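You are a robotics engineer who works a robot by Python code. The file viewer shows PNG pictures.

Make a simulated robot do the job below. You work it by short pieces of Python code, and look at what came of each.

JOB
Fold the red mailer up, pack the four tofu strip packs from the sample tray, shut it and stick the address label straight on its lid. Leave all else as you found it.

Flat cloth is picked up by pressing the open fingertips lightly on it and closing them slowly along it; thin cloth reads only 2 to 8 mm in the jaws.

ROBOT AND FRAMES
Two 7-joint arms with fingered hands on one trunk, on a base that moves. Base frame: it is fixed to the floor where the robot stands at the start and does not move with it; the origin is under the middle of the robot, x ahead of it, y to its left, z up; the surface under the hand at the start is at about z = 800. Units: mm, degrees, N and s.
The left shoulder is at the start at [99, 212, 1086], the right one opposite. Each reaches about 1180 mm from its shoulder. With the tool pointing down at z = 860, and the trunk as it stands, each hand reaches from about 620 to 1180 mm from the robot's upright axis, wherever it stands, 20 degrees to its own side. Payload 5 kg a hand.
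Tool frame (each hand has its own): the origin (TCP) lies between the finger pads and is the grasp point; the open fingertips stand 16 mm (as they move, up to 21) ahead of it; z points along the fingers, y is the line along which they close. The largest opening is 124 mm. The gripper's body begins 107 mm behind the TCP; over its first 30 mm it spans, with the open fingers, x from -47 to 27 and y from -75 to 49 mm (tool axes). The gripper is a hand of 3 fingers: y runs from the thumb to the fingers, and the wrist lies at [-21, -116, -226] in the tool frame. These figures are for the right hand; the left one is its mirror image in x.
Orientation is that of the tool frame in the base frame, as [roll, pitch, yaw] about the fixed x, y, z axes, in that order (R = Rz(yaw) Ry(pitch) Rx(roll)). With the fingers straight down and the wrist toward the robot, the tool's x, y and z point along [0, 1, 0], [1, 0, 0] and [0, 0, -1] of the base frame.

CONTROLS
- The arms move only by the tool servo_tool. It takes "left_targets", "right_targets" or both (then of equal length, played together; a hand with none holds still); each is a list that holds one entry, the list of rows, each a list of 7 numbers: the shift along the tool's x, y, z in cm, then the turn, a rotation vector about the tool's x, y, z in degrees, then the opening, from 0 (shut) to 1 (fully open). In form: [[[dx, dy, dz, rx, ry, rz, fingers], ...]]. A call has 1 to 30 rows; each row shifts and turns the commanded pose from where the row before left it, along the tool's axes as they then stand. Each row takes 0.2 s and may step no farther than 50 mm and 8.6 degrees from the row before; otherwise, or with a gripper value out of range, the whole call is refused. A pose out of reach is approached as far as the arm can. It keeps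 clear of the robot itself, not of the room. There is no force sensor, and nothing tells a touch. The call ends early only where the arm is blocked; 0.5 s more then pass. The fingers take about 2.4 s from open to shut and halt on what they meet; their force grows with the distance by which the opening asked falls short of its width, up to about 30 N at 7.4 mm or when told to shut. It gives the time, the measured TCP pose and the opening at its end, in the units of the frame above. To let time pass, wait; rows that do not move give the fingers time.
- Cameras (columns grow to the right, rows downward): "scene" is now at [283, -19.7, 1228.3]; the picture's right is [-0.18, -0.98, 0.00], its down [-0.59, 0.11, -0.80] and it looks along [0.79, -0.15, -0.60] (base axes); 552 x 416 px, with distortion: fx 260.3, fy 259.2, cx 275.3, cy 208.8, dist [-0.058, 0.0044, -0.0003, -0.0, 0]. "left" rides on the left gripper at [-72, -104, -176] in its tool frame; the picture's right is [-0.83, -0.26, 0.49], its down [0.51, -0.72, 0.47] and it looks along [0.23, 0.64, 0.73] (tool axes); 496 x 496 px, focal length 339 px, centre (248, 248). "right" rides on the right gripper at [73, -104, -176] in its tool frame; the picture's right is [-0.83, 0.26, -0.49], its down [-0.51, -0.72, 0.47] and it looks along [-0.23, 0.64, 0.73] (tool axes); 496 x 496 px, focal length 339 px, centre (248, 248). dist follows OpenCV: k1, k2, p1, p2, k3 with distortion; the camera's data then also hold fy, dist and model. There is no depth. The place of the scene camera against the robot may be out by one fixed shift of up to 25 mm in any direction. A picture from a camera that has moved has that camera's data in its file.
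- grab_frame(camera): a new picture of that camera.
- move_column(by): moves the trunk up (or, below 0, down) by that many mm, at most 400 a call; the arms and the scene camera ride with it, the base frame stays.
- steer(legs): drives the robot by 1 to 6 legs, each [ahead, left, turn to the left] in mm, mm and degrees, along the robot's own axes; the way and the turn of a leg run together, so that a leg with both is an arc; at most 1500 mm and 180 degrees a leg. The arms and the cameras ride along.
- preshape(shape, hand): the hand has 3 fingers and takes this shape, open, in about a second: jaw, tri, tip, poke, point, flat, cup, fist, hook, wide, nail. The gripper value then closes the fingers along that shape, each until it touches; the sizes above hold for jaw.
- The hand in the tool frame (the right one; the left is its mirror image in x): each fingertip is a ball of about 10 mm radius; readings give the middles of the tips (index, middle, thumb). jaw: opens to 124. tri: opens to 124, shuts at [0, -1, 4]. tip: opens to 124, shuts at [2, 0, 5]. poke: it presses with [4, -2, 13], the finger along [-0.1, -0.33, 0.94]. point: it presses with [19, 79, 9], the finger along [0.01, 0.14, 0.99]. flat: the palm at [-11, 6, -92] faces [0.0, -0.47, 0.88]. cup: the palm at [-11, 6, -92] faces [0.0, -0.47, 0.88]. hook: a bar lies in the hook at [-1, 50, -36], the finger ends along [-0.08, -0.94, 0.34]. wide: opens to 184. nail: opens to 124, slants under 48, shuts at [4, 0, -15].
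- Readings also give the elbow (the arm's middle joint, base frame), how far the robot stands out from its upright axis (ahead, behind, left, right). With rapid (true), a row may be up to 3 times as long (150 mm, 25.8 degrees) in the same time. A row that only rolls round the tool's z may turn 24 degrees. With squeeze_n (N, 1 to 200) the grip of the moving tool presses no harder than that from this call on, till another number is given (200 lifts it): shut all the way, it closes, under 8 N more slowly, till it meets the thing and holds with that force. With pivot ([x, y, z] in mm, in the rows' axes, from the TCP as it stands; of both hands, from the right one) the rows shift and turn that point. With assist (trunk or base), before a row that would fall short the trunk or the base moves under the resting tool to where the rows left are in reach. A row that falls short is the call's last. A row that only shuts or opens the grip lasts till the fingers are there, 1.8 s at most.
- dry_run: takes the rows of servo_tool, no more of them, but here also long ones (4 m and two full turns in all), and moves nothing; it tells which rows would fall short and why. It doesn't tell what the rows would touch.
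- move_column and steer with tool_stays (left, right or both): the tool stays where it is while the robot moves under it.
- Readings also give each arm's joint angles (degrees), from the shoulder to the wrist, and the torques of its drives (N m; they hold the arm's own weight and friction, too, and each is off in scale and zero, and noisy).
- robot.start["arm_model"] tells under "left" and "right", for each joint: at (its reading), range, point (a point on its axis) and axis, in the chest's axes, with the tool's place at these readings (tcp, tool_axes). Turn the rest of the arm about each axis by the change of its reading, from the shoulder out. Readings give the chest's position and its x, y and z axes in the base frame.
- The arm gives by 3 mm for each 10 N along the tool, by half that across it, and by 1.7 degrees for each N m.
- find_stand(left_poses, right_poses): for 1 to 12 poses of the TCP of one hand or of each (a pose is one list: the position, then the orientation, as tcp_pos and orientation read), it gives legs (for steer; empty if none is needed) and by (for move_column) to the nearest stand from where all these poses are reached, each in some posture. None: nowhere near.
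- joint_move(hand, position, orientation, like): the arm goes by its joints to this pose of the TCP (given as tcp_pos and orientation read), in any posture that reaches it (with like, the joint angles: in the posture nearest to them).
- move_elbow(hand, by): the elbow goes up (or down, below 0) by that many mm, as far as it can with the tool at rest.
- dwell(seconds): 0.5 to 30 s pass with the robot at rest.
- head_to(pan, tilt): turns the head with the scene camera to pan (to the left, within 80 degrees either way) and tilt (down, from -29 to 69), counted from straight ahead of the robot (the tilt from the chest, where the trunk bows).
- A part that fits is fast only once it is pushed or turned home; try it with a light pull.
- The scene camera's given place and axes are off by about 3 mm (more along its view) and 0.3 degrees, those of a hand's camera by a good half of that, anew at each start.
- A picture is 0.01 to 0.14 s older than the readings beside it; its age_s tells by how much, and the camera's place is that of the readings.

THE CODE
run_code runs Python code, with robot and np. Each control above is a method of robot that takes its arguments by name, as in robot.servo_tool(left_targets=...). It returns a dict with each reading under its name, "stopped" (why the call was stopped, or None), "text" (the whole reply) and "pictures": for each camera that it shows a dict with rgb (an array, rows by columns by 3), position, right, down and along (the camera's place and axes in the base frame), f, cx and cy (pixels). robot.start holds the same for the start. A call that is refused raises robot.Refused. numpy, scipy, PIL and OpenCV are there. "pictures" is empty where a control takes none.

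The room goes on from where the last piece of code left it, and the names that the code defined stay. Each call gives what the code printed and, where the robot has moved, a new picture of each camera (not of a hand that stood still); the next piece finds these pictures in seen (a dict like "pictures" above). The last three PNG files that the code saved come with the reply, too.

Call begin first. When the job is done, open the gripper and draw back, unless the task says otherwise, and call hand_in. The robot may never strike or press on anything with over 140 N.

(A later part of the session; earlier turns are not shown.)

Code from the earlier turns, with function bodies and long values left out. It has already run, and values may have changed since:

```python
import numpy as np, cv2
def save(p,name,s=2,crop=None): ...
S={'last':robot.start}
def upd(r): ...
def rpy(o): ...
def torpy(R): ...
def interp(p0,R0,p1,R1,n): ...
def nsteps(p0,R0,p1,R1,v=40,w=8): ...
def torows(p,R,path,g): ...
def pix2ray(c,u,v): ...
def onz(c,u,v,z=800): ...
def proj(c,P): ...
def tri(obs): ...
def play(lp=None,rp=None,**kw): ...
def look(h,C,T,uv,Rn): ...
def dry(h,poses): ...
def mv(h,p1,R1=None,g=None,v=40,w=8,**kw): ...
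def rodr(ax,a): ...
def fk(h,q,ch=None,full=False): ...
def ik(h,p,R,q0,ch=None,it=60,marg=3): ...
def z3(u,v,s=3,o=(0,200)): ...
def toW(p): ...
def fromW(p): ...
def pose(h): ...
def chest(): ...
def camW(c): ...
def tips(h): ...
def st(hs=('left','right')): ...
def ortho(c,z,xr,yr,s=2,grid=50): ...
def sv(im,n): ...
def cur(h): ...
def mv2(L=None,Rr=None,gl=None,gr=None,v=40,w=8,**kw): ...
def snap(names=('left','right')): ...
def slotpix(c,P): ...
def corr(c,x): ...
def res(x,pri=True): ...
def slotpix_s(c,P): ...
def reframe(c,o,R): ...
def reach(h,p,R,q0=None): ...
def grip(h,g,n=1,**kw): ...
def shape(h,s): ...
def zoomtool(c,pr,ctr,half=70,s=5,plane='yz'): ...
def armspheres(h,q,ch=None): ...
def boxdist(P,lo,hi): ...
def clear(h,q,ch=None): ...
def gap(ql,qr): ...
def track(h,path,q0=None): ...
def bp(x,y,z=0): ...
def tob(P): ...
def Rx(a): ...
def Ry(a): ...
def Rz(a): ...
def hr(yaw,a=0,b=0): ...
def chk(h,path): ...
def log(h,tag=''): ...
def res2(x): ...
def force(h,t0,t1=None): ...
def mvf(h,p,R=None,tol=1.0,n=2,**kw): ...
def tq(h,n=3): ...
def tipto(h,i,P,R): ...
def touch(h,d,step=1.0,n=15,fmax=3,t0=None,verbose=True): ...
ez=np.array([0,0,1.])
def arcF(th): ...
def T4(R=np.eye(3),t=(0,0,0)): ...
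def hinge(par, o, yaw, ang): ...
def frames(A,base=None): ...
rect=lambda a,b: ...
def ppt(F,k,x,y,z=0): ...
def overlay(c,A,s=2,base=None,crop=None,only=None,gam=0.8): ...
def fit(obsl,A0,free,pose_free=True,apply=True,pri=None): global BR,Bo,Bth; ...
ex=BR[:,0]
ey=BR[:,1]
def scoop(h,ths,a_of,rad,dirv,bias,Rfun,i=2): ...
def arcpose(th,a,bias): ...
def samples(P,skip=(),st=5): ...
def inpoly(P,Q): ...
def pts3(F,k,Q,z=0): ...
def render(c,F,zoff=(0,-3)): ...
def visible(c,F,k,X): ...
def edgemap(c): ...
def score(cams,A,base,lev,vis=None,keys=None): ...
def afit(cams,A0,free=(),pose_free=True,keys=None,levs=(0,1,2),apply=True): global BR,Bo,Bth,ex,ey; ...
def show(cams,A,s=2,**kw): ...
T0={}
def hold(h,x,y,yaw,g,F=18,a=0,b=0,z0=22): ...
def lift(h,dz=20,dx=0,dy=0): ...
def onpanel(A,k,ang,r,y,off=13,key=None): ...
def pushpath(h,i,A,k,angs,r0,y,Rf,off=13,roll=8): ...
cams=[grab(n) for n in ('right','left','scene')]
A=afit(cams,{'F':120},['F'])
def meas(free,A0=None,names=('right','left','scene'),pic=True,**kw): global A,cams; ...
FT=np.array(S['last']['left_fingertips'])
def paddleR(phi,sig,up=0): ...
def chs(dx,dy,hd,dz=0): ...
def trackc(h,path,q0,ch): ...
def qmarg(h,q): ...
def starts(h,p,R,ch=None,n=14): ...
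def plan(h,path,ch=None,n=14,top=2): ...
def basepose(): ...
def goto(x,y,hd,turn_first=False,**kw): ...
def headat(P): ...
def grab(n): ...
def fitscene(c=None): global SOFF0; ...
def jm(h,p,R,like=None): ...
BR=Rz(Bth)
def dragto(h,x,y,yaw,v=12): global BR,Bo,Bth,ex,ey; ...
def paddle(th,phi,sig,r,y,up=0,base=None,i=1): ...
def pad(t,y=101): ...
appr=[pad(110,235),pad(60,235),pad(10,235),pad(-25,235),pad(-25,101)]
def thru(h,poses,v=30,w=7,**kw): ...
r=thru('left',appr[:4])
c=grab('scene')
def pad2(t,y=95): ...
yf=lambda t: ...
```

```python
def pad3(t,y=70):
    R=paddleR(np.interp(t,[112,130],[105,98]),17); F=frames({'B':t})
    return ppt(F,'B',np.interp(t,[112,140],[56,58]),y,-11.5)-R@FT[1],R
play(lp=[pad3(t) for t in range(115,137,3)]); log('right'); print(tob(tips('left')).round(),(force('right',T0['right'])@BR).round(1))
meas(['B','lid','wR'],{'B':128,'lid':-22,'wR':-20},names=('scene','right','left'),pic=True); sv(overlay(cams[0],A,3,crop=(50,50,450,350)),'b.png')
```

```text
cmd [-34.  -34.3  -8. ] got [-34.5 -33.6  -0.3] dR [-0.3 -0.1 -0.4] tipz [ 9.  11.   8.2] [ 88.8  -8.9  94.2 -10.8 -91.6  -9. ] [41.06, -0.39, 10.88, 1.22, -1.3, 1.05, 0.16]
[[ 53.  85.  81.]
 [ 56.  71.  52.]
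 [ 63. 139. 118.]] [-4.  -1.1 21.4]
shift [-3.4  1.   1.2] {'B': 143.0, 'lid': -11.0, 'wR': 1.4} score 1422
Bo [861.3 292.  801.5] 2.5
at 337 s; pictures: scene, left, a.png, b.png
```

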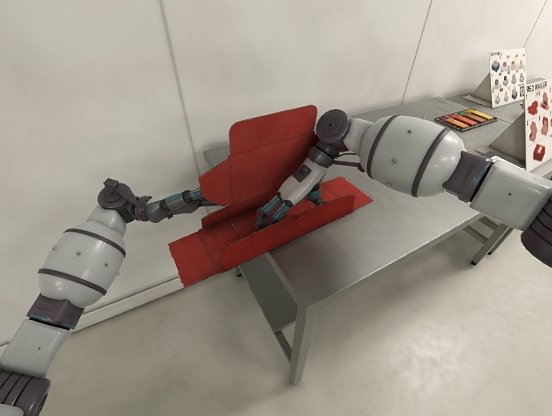

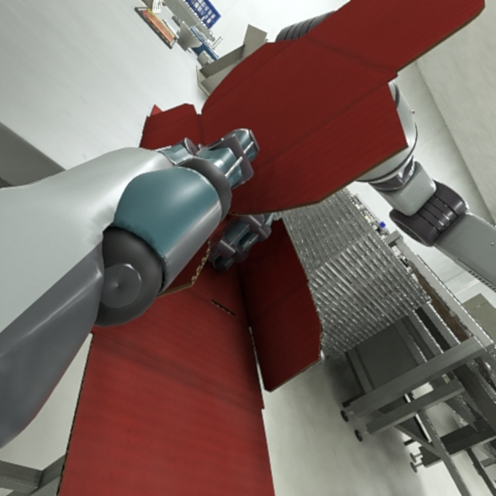

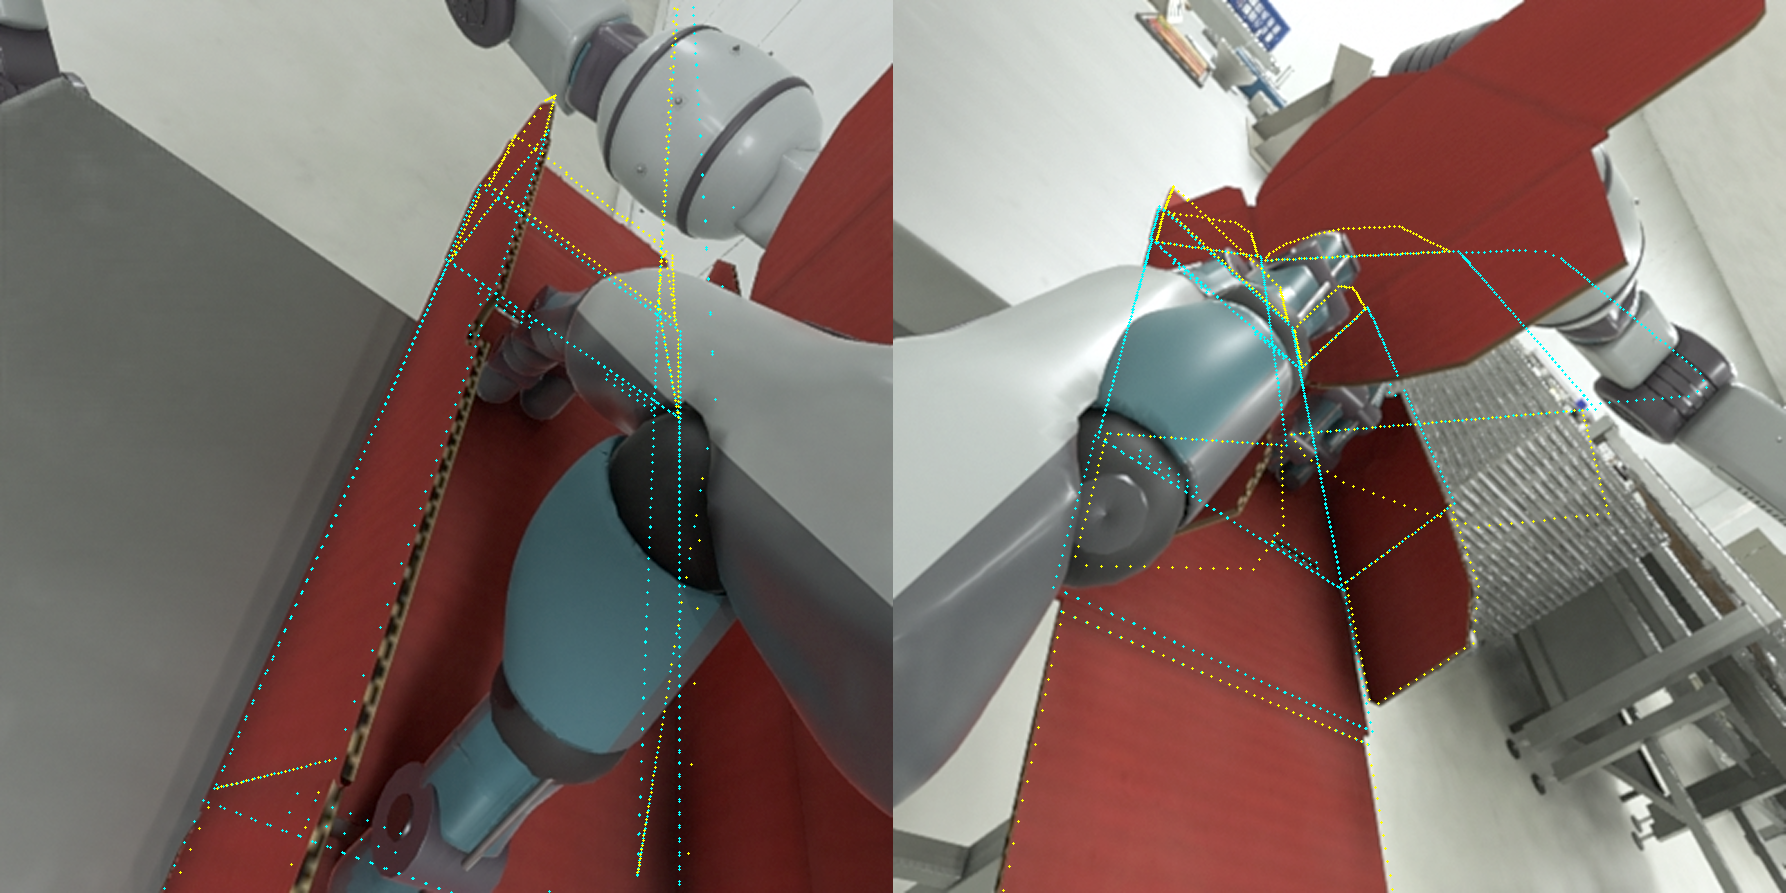

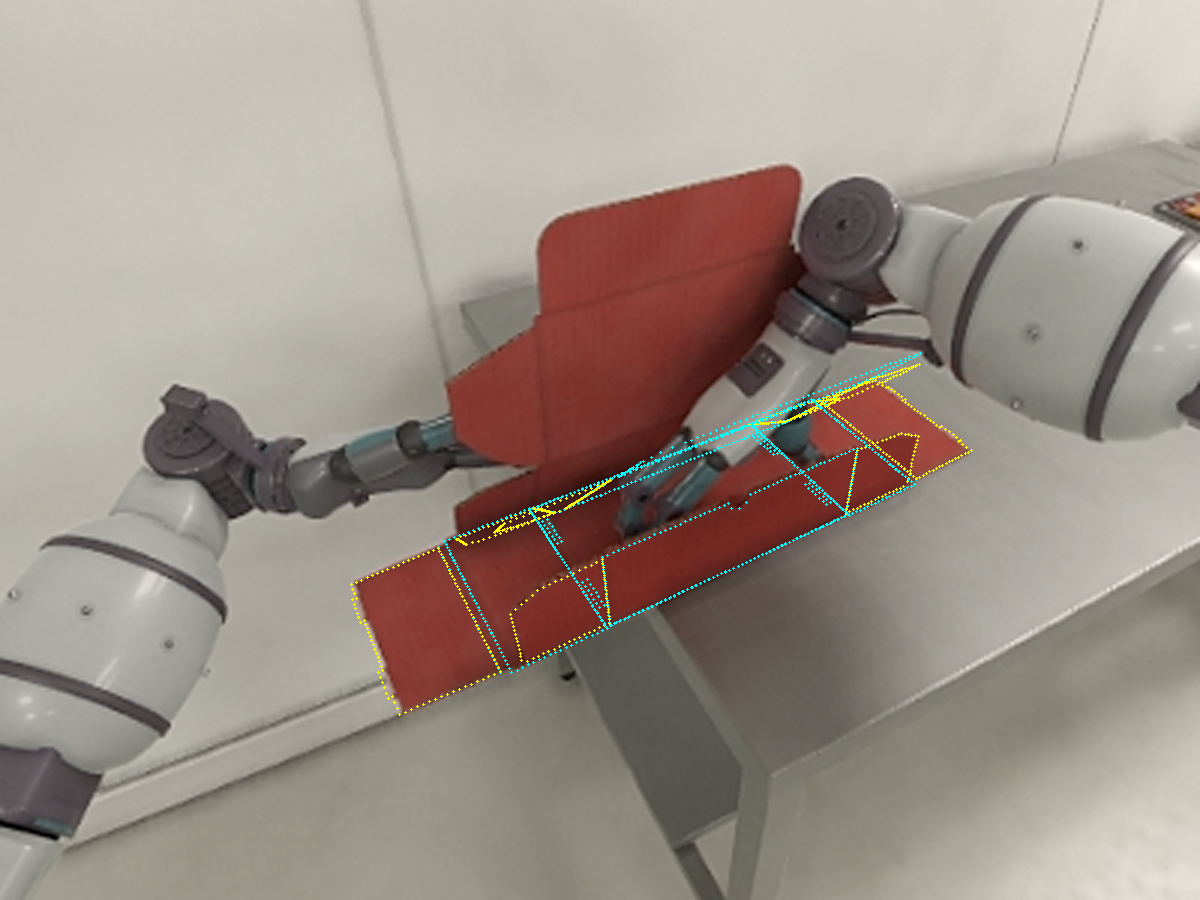

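```python
import itertools
def grid(cams,A0,ranges,lev=1,keys=None):
    best=[]
    for vals in itertools.product(*ranges.values()):
        B=dict(A0); B.update(dict(zip(ranges,vals))); best.append((score(cams,B,None,lev,keys=keys)[0],vals))
    best.sort(reverse=True); print([(round(s),v) for s,v in best[:4]]); B=dict(A0); B.update(dict(zip(ranges,best[0][1]))); return B
A=grid(cams,{**A,'wR':-20},{'B':range(108,130,3),'lid':range(-36,-5,3)},keys=['B','eBL','lid','tuck','wL'])
A=afit(cams,A,['B','lid','wL'],levs=(1,2)); log('left')
sv(np.hstack([overlay(c,A,1.8) for c in cams[1:]]),'a.png'); sv(overlay(cams[0],A,3,crop=(50,50,450,350)),'b.png')
```

```text
[(405, (117, -21)), (396, (114, -15)), (378, (120, -24)), (375, (111, -12))]
shift [ 0.7 -0.3  0.1] {'B': 117.0, 'lid': -20.0, 'wL': 0.7} score 1612
Bo [862.  291.7 801.5] 2.6
 cmd [  0.2 192.8  56.1] got [  5.8 192.2  56.8] dR [-2.6  0.8  0. ] tipz [ 81.3  51.6 118.1] [118.9 -29.8 132.2 -25.5  70.2 -58.3] [20.51, 16.68, 1.21, 14.12, 2.01, -2.6, -0.06]
at 337 s; pictures: a.png, b.png
```

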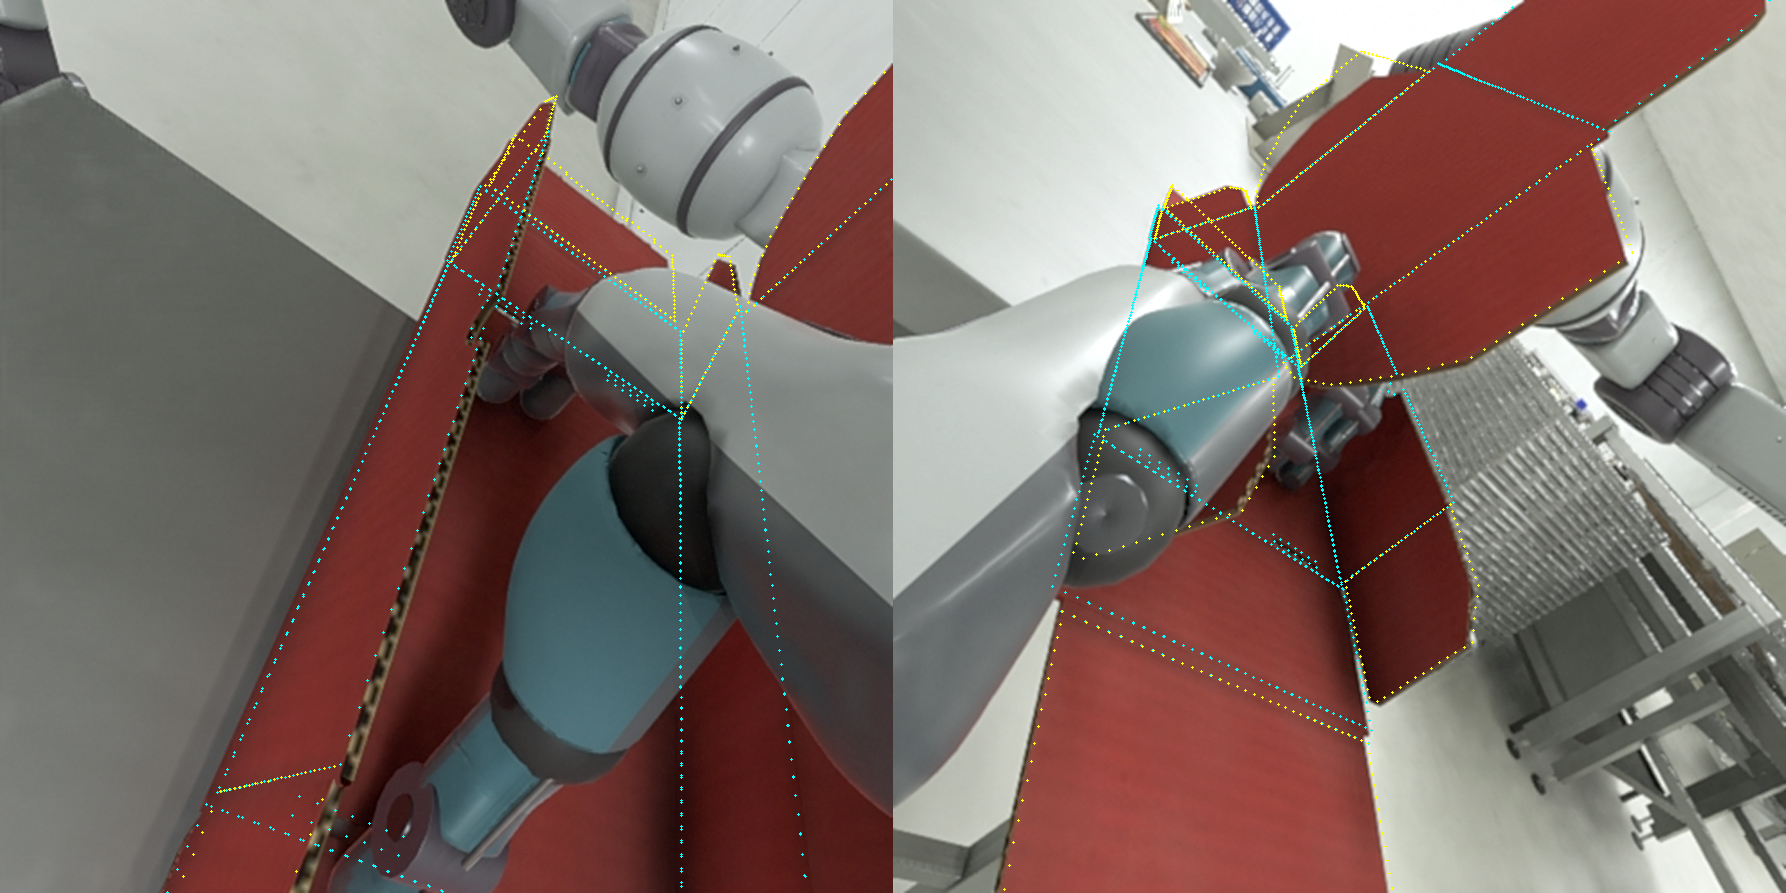

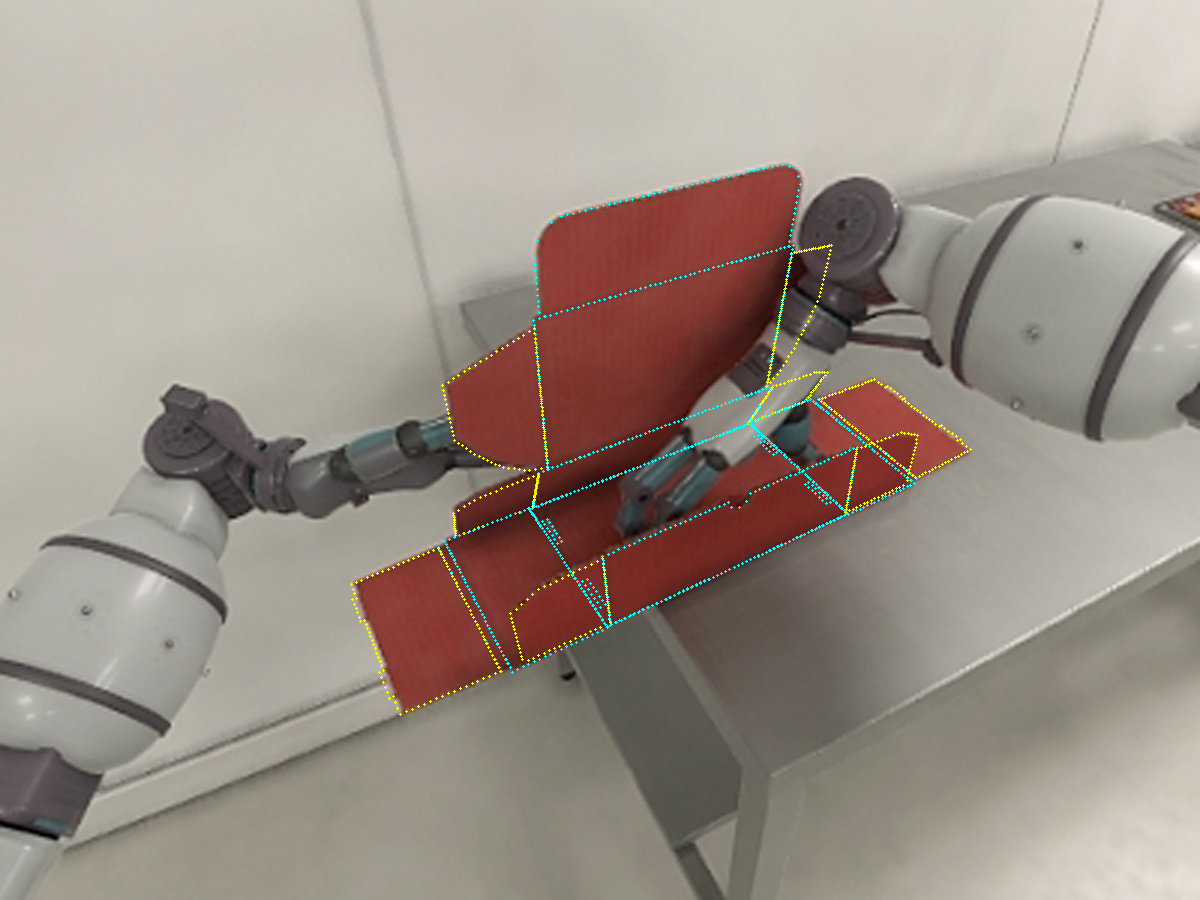

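```python
def tipB(t,r=57): return ppt(frames({'B':t}),'B',r,70,-11.5)
c=cur('left'); play(lp=[(c[0]+(tipB(t)-tipB(117))*1.15,c[1]) for t in (120,123,126,129,132,134)])
log('left'); log('right'); print(tob(tips('left')).round(),(force('right',T0['right'])@BR).round(1))
cams=[grab(n) for n in ('scene','right','left')]
A=afit(cams,A,[],keys=['F','eFL','eFR','L','iL','R','iR','slots'])
A=grid(cams,{**A,'wR':-30},{'B':range(118,140,3),'lid':range(-54,-15,3)},keys=['B','eBL','lid','tuck','wL'])
A=afit(cams,A,['B','lid','wL'],levs=(1,2))
sv(np.hstack([overlay(c,A,1.8) for c in cams[1:]]),'a.png'); sv(overlay(cams[0],A,3,crop=(50,50,450,350)),'b.png')
```

```text
cmd [-17.9 192.8  48. ] got [-11.7 192.6  49.7] dR [-3.2  1.   0.8] tipz [ 76.   46.5 112.1] [118.9 -29.8 130.9 -24.6  70.2 -58.3] [18.52, 15.08, 0.4, 13.34, 1.37, -3.2, 0.3]
 cmd [-32.1 -34.4  -8. ] got [-32.8 -33.4  -0.4] dR [-0.3 -0.3 -0.6] tipz [ 8.9 11.   8.6] [ 88.8  -8.9  94.2 -10.8 -93.   -9.5] [39.82, -0.47, 12.36, 2.07, -1.25, 0.96, 0.12]
[[ 41.  84.  76.]
 [ 43.  70.  47.]
 [ 52. 138. 112.]] [-3.7 -1.2 20.8]
shift [-4.6  0.   1.7] {} score 838
Bo [857.4 291.7 801.5] 4.4
[(433, (130, -39)), (403, (127, -33)), (399, (127, -36)), (396, (133, -45))]
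shift [0.4 0.7 0.3] {'B': 130.0, 'lid': -39.0, 'wL': 1.8} score 1643
Bo [857.7 292.4 801.5] 4.6
at 339 s; pictures: scene, left, a.png, b.png
```

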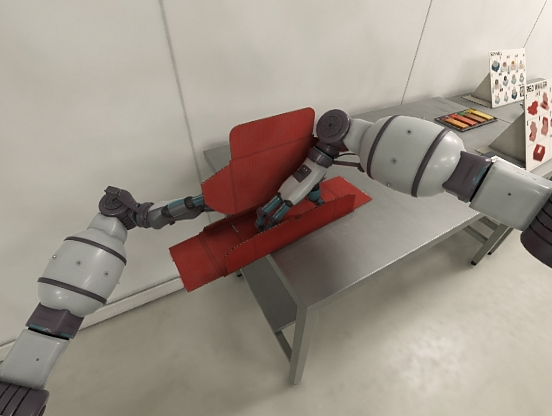

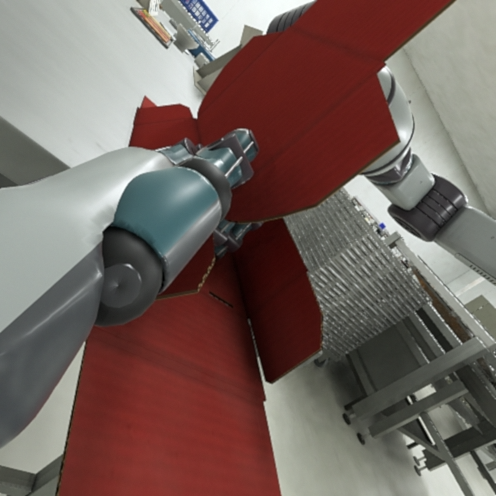

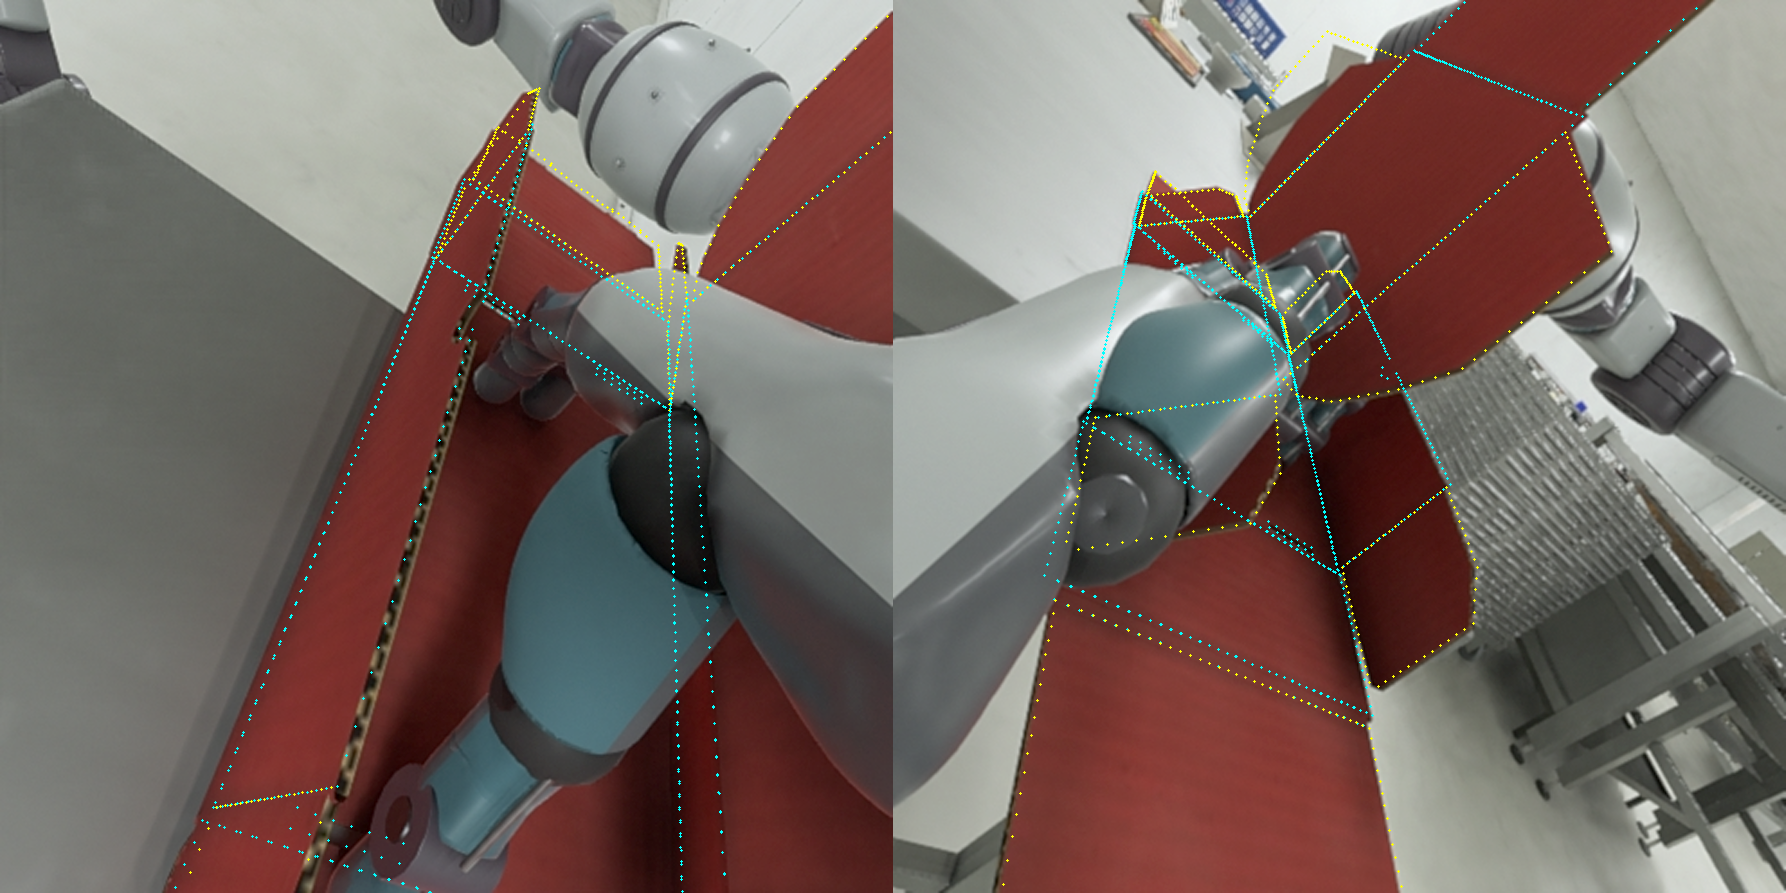

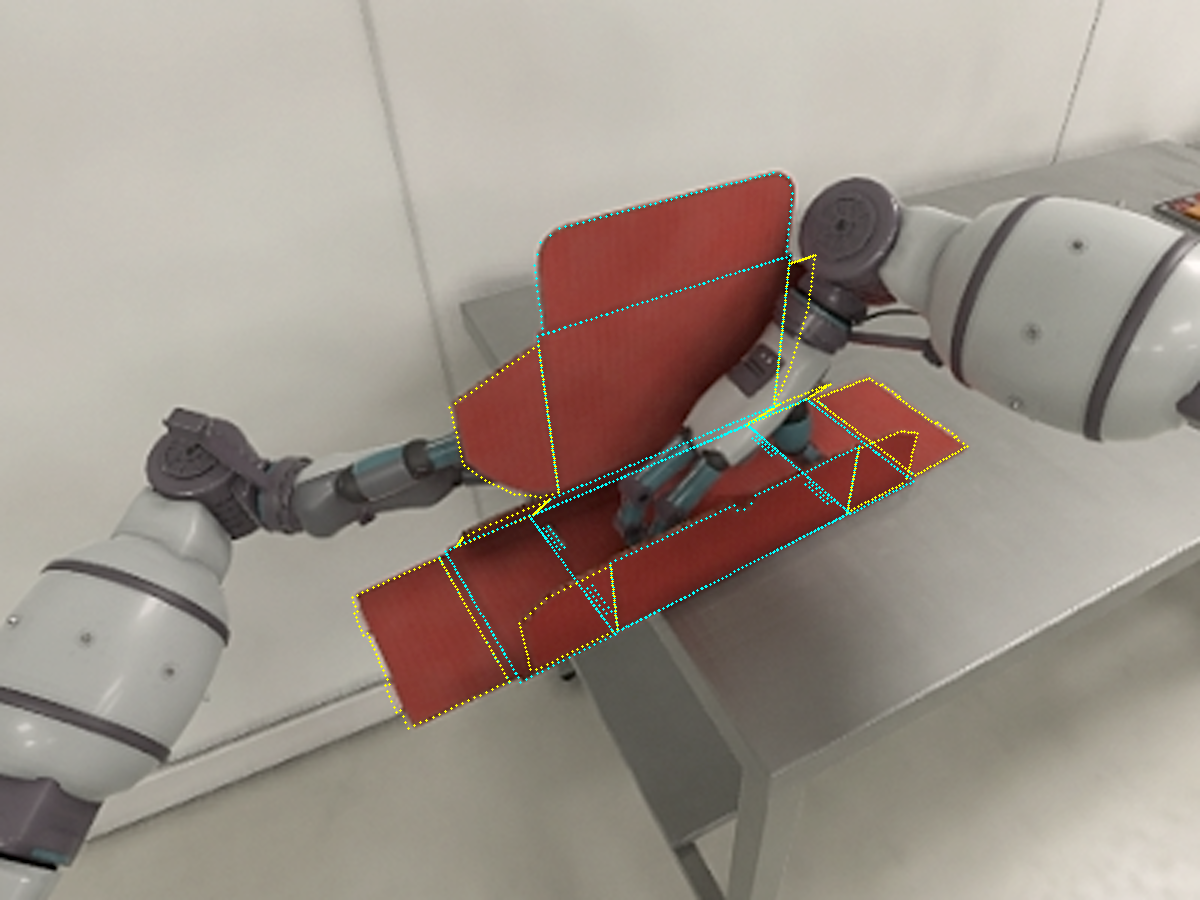

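```python
c=cur('left'); play(lp=[(c[0]+(tipB(t)-tipB(130))*1.25,c[1]) for t in (132,134,135)]); upd(robot.dwell(seconds=1.5))
print(tob(tips('left')).round())
cams=[grab(n) for n in ('scene','right','left')]
A=afit(cams,A,[],keys=['F','eFL','eFR','L','iL','R','iR','slots'])
A=grid(cams,A,{'B':range(128,142,2),'lid':range(-54,-35,2)},keys=['B','eBL','lid','tuck','wL'])
play(lp=[pad3(t) for t in (145,140,130,120,112)]+[pad2(t,75) for t in (104,96,88,80,72,64)])
cams=[grab(n) for n in ('scene','right','left')]
A=grid(cams,{**A,'wR':0,'wL':0},{'B':range(78,96,3),'lid':range(-30,1,3)},keys=['B','eBL','lid','tuck','wL'])
A=afit(cams,A,['B','lid','wL','wR','tuck','F'],levs=(1,2))
sv(np.hstack([overlay(c,A,1.8) for c in cams[1:]]),'a.png'); sv(overlay(cams[0],A,3,crop=(50,50,450,350)),'b.png')
```

```text
[[ 43.  81.  74.]
 [ 43.  68.  43.]
 [ 56. 135. 110.]]
shift [-2.  -0.4  0.5] {} score 841
Bo [855.7 292.1 801.5] 5.2
[(406, (136, -48)), (401, (134, -44)), (398, (132, -42)), (398, (134, -46))]
[(381, (93, -15)), (359, (90, -12)), (357, (93, -12)), (348, (90, -9))]
shift [-2.4  1.4  0.5] {'B': 93.0, 'lid': -15.3, 'wL': 6.7, 'wR': -1.6, 'tuck': -2.9, 'F': 93.0} score 1666
Bo [853.4 293.4 801.5] 5.7
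at 344 s; pictures: scene, left, a.png, b.png
```

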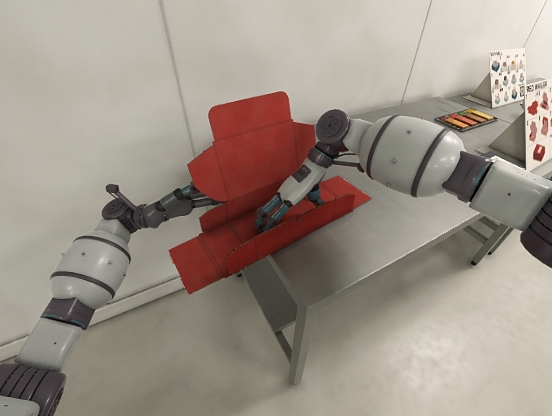

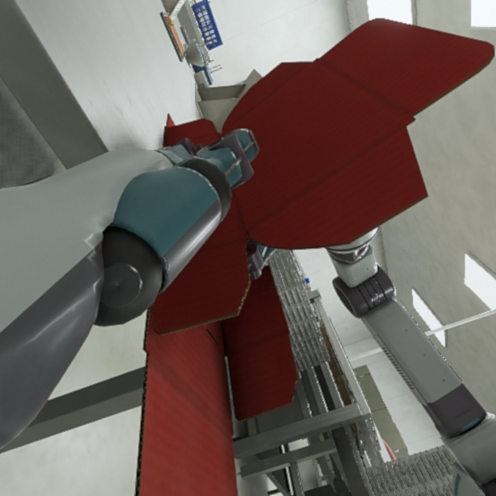

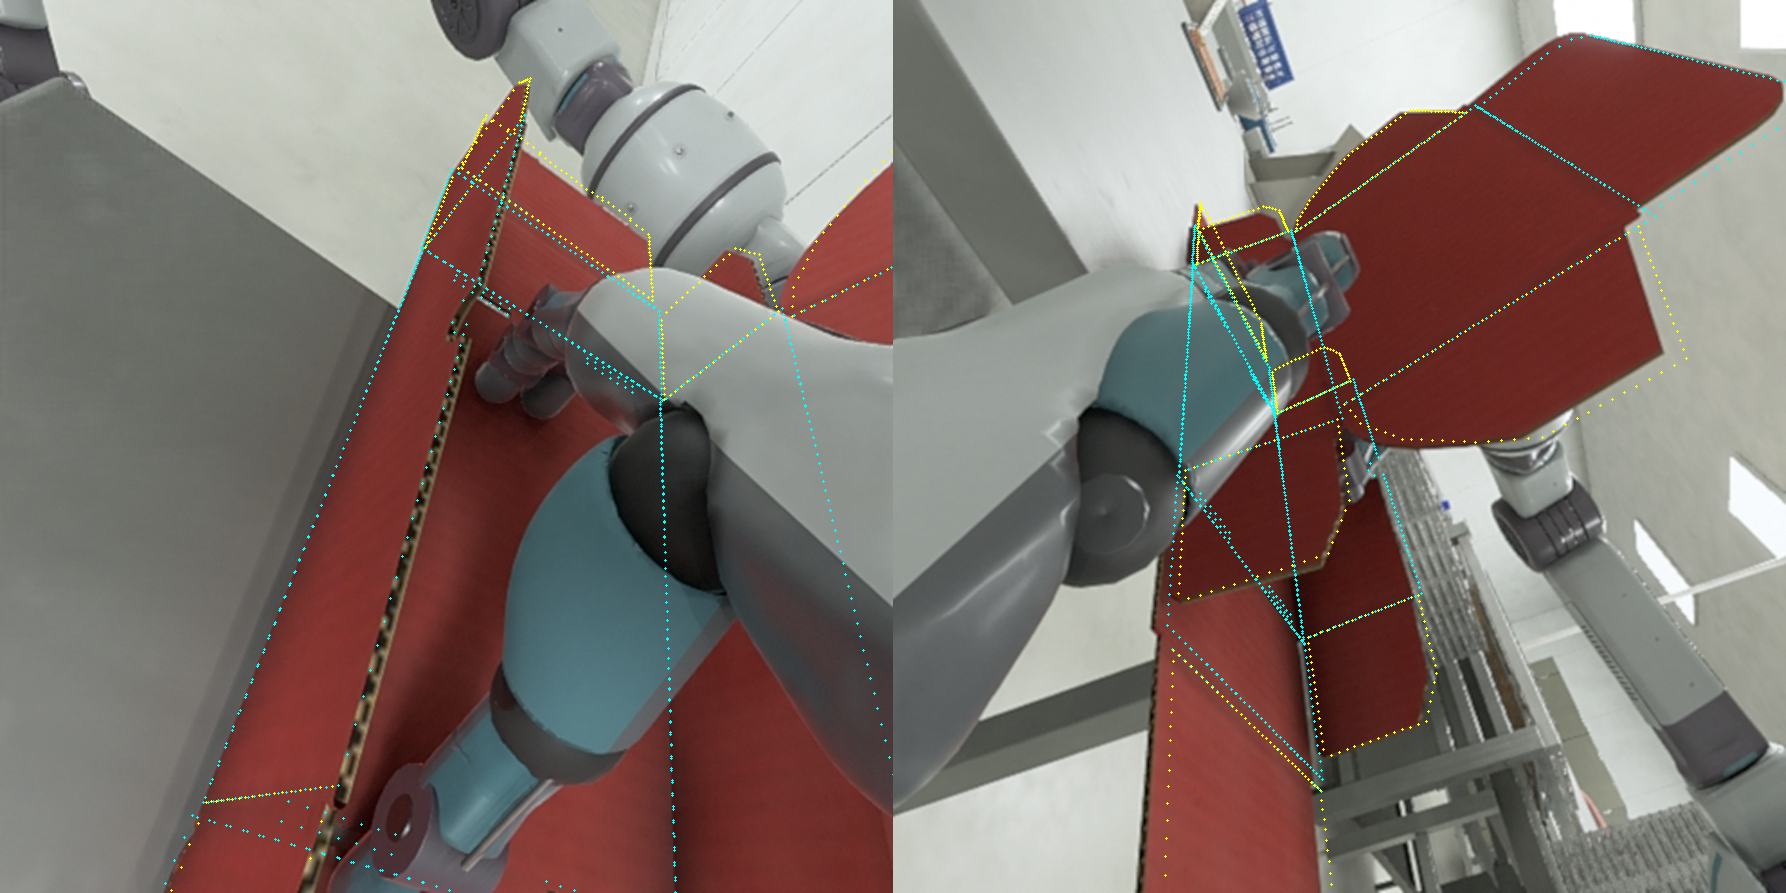

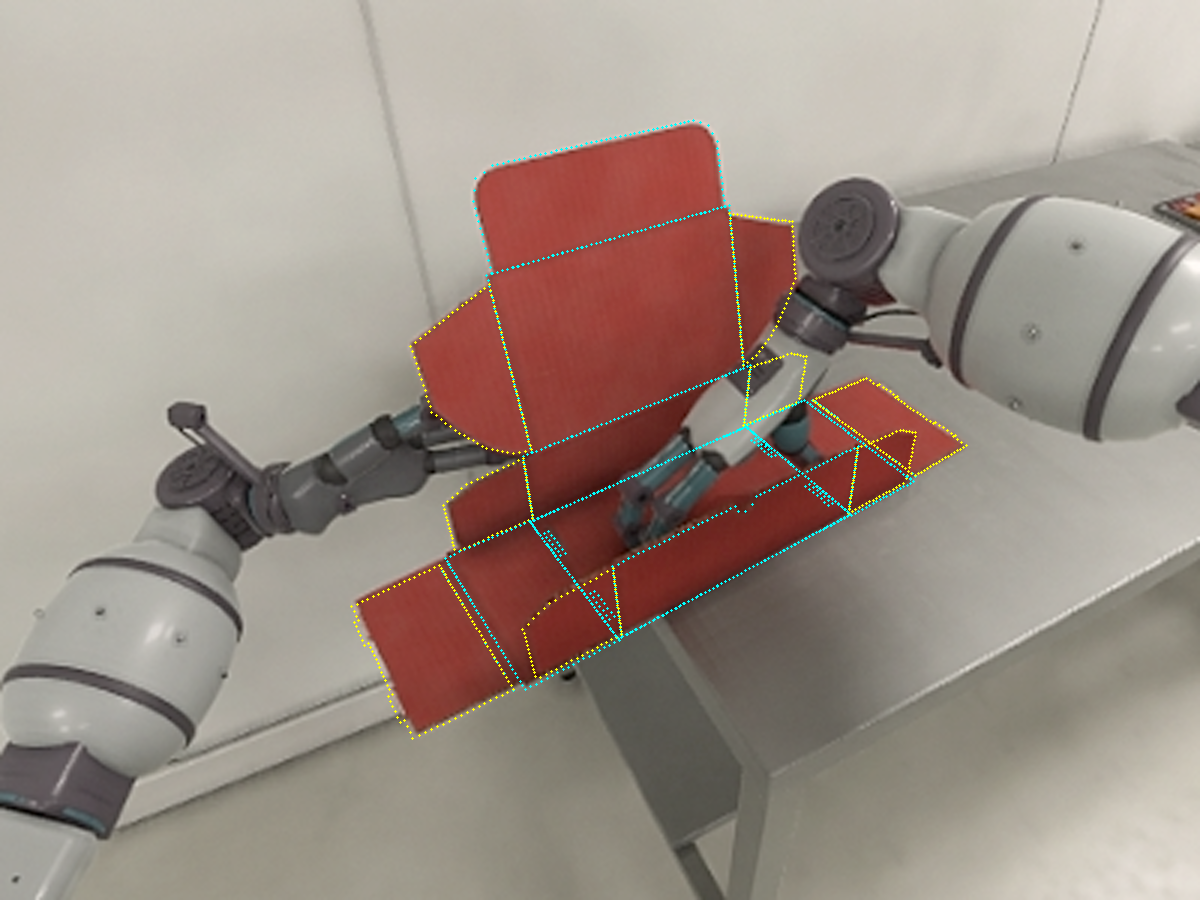

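```python
A.update(wL=0,wR=0,tuck=0,F=92,B=92.5)
lift('right',14); mv('right',bp(-12,-100,16),hr(90),v=25); hold('right',-12,-100,90,0.9,F=20,z0=10)
def padE(t,r=50,z=30,sig=17):
    R=paddleR(90,sig,up=UP); F=frames({**A,'eBL':t}); return ppt(F,'eBL',r,-z,-11.5)-R@FT[1],R
for UP in (12,-12): print(UP,tob(padE(0)[0]+padE(0)[1]@[21,-116,-226]).round())
```

```text
hold right True [-0.1 -1.2 20.7] [[-22.0, -8.0, 13.0], [3.0, -7.0, 13.0], [-12.0, -193.0, 11.0]]
12 [235. 440. -41.]
-12 [236. 443.  89.]
at 352 s; pictures: scene, right
```

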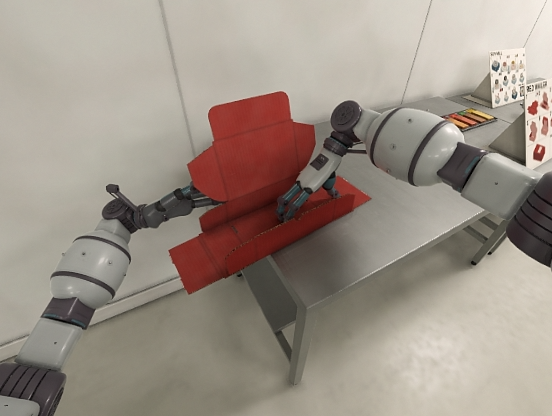

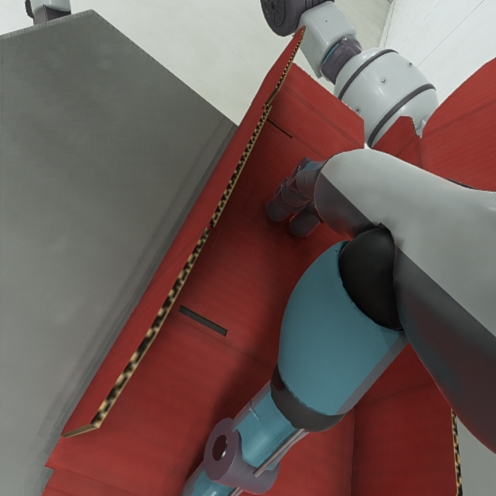

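```python
UP=-12
meas([],names=('scene','right'),pic=False)
e0=padE(-20,52)
chk('left',[e0]+[padE(t) for t in (0,45,90,135)]); print(dry('left',[e0]+[padE(t) for t in (0,45,90,135)]))
c=cur('left'); mv('left',c[0]+ey*60+ex*10); mvf('left',*e0)
pe=[padE(t,54-max(t,0)/135*10) for t in range(-10,136,6)]+[padE(136,44)]
play(lp=pe); upd(robot.dwell(seconds=1)); print(tob(tips('left')).round())
def gm(ranges,keys=None,names=('scene','right','left'),free=None,pic=True,crop=(50,50,450,350),pose_free=True):
    global A,cams
    cams=[grab(n) for n in names]
    A=grid(cams,A,ranges,keys=keys or list(ranges)); A=afit(cams,A,free or list(ranges),levs=(1,2),pose_free=pose_free)
    if pic:
        hs=[overlay(c,A,1.8) for c in cams if 'dist' not in c]
        if hs: sv(np.hstack(hs),'a.png')
        if 'dist' in cams[0]: sv(overlay(cams[0],A,3,crop=crop),'b.png')
gm({'eBL':range(110,150,3)})
```

```text
shift [ 1.6 -0.6  0. ] {} score 1418
Bo [855.  292.8 801.5] 5.7
left err 0.0 {'table': 121, 'disp': 819, 'card': 999} gap 229 [43, 39, -3, 99, 118, -85, 21]
every row is in reach
left fingertips at the last pose, as now bent (base frame): [[1022.0, 476.0, 863.0], [1019.0, 470.0, 830.0], [1044.0, 518.0, 909.0]]
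[[ 39. 102.  64.]
 [ 41.  95.  30.]
 [ 55. 147. 109.]]
[(53, (149,)), (51, (146,)), (47, (143,)), (43, (140,))]
shift [-1.4 -1.   0.3] {'eBL': 154.6} score 1611
Bo [853.6 291.7 801.5] 6.0
at 362 s; pictures: scene, left, a.png, b.png
```

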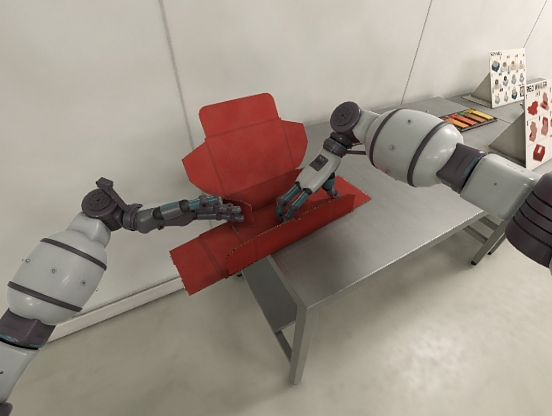

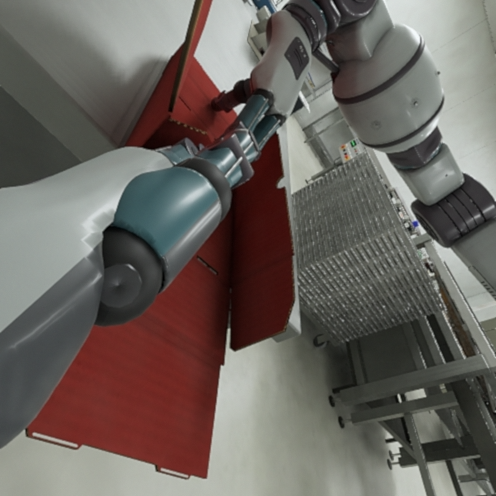

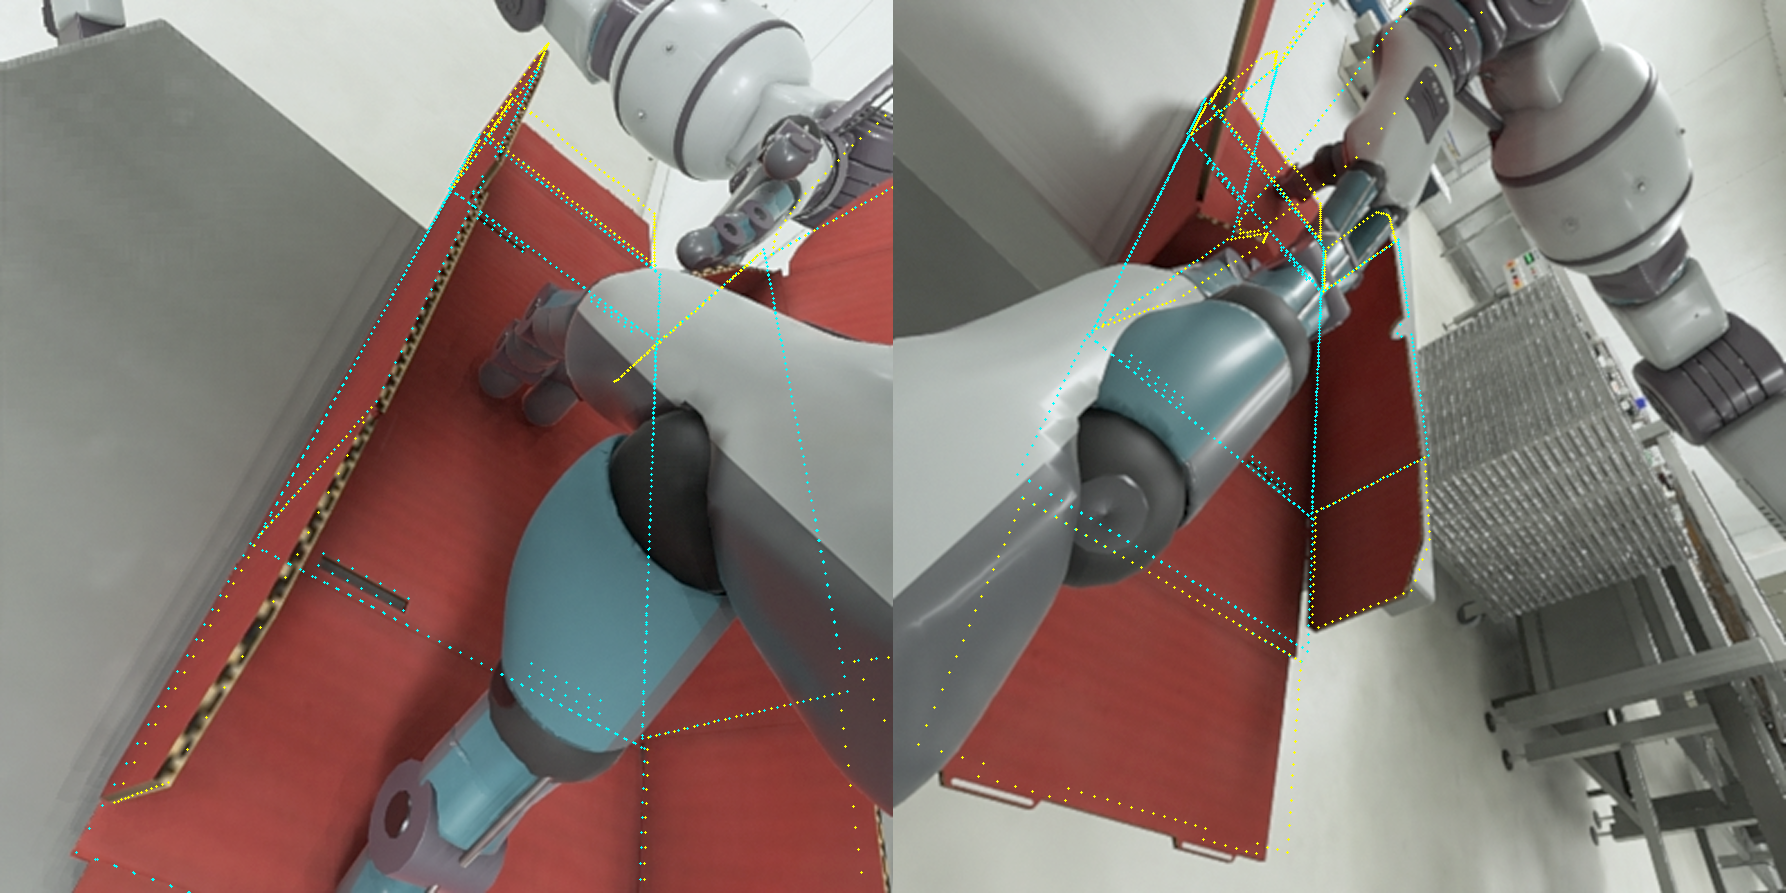

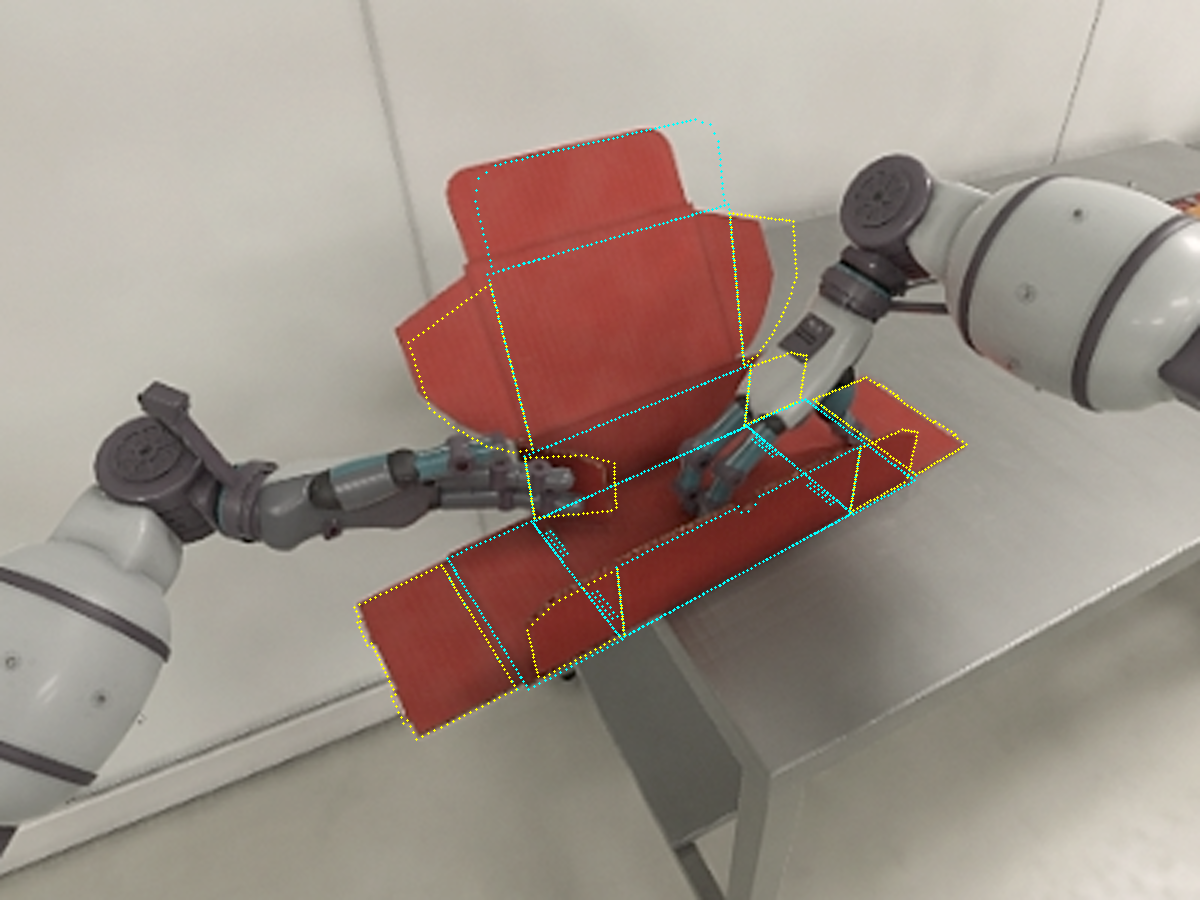

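```python
play(lp=pe[::-1][1:12]); c=cur('left'); mv('left',c[0]+ey*70+ez*20)
VL=look('left',bp(-60,330,380),bp(0,90,30),(345,365),hr(-75))
print(tob(VL[0]).round(),torpy(VL[1]).round(),tob(VL[0]+VL[1]@FT[1]).round()); 
mid=(bp(20,360,150),hr(-90,-30))
chk('left',[mid,VL]); thru('left',[mid,VL]); st(('left',))
cams=[grab(n) for n in ('scene','right','left')]
A=grid(cams,{**A,'eBL':90},{'B':range(80,96,3),'lid':range(-36,-10,3)},keys=['B','eBR','lid','tuck','wL','wR'])
A=grid(cams,A,{'eBL':range(70,110,3)},keys=['eBL'])
A=afit(cams,A,['B','lid','eBL','F'],levs=(1,2))
sv(np.hstack([overlay(c,A,1.8) for c in cams[1:]]),'a.png'); sv(overlay(cams[0],A,3,crop=(50,50,450,350)),'b.png')
```

```text
[ 17. 185. 238.] [162.   7.  14.] [ 56.  74. 300.]
left err 0.1 {'table': 260, 'disp': 832, 'card': 999} gap 311 [60, 55, -4, 130, 78, -74, 11]
left [ 851.6  479.2 1043. ] [161.6   6.7  14.6] w 119.0 flat q [60, 53, -2, 130, 78, -77, 11] el [773. 984. 921.] tips [[868.9, 376.9, 1110.5], [902.8, 372.1, 1105.2], [823.7, 422.1, 1125.9]]
t 370.5 stopped None
[(467, (80, -18)), (461, (83, -24)), (455, (80, -21)), (452, (80, -15))]
[(83, (91,)), (82, (94,)), (80, (88,)), (77, (97,))]
shift [ 0.3 -0.3 -0.4] {'B': 80.0, 'lid': -19.3, 'eBL': 91.8, 'F': 96.1} score 1959
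Bo [854.  291.4 801.5] 5.6
at 370 s; pictures: scene, left, a.png, b.png
```

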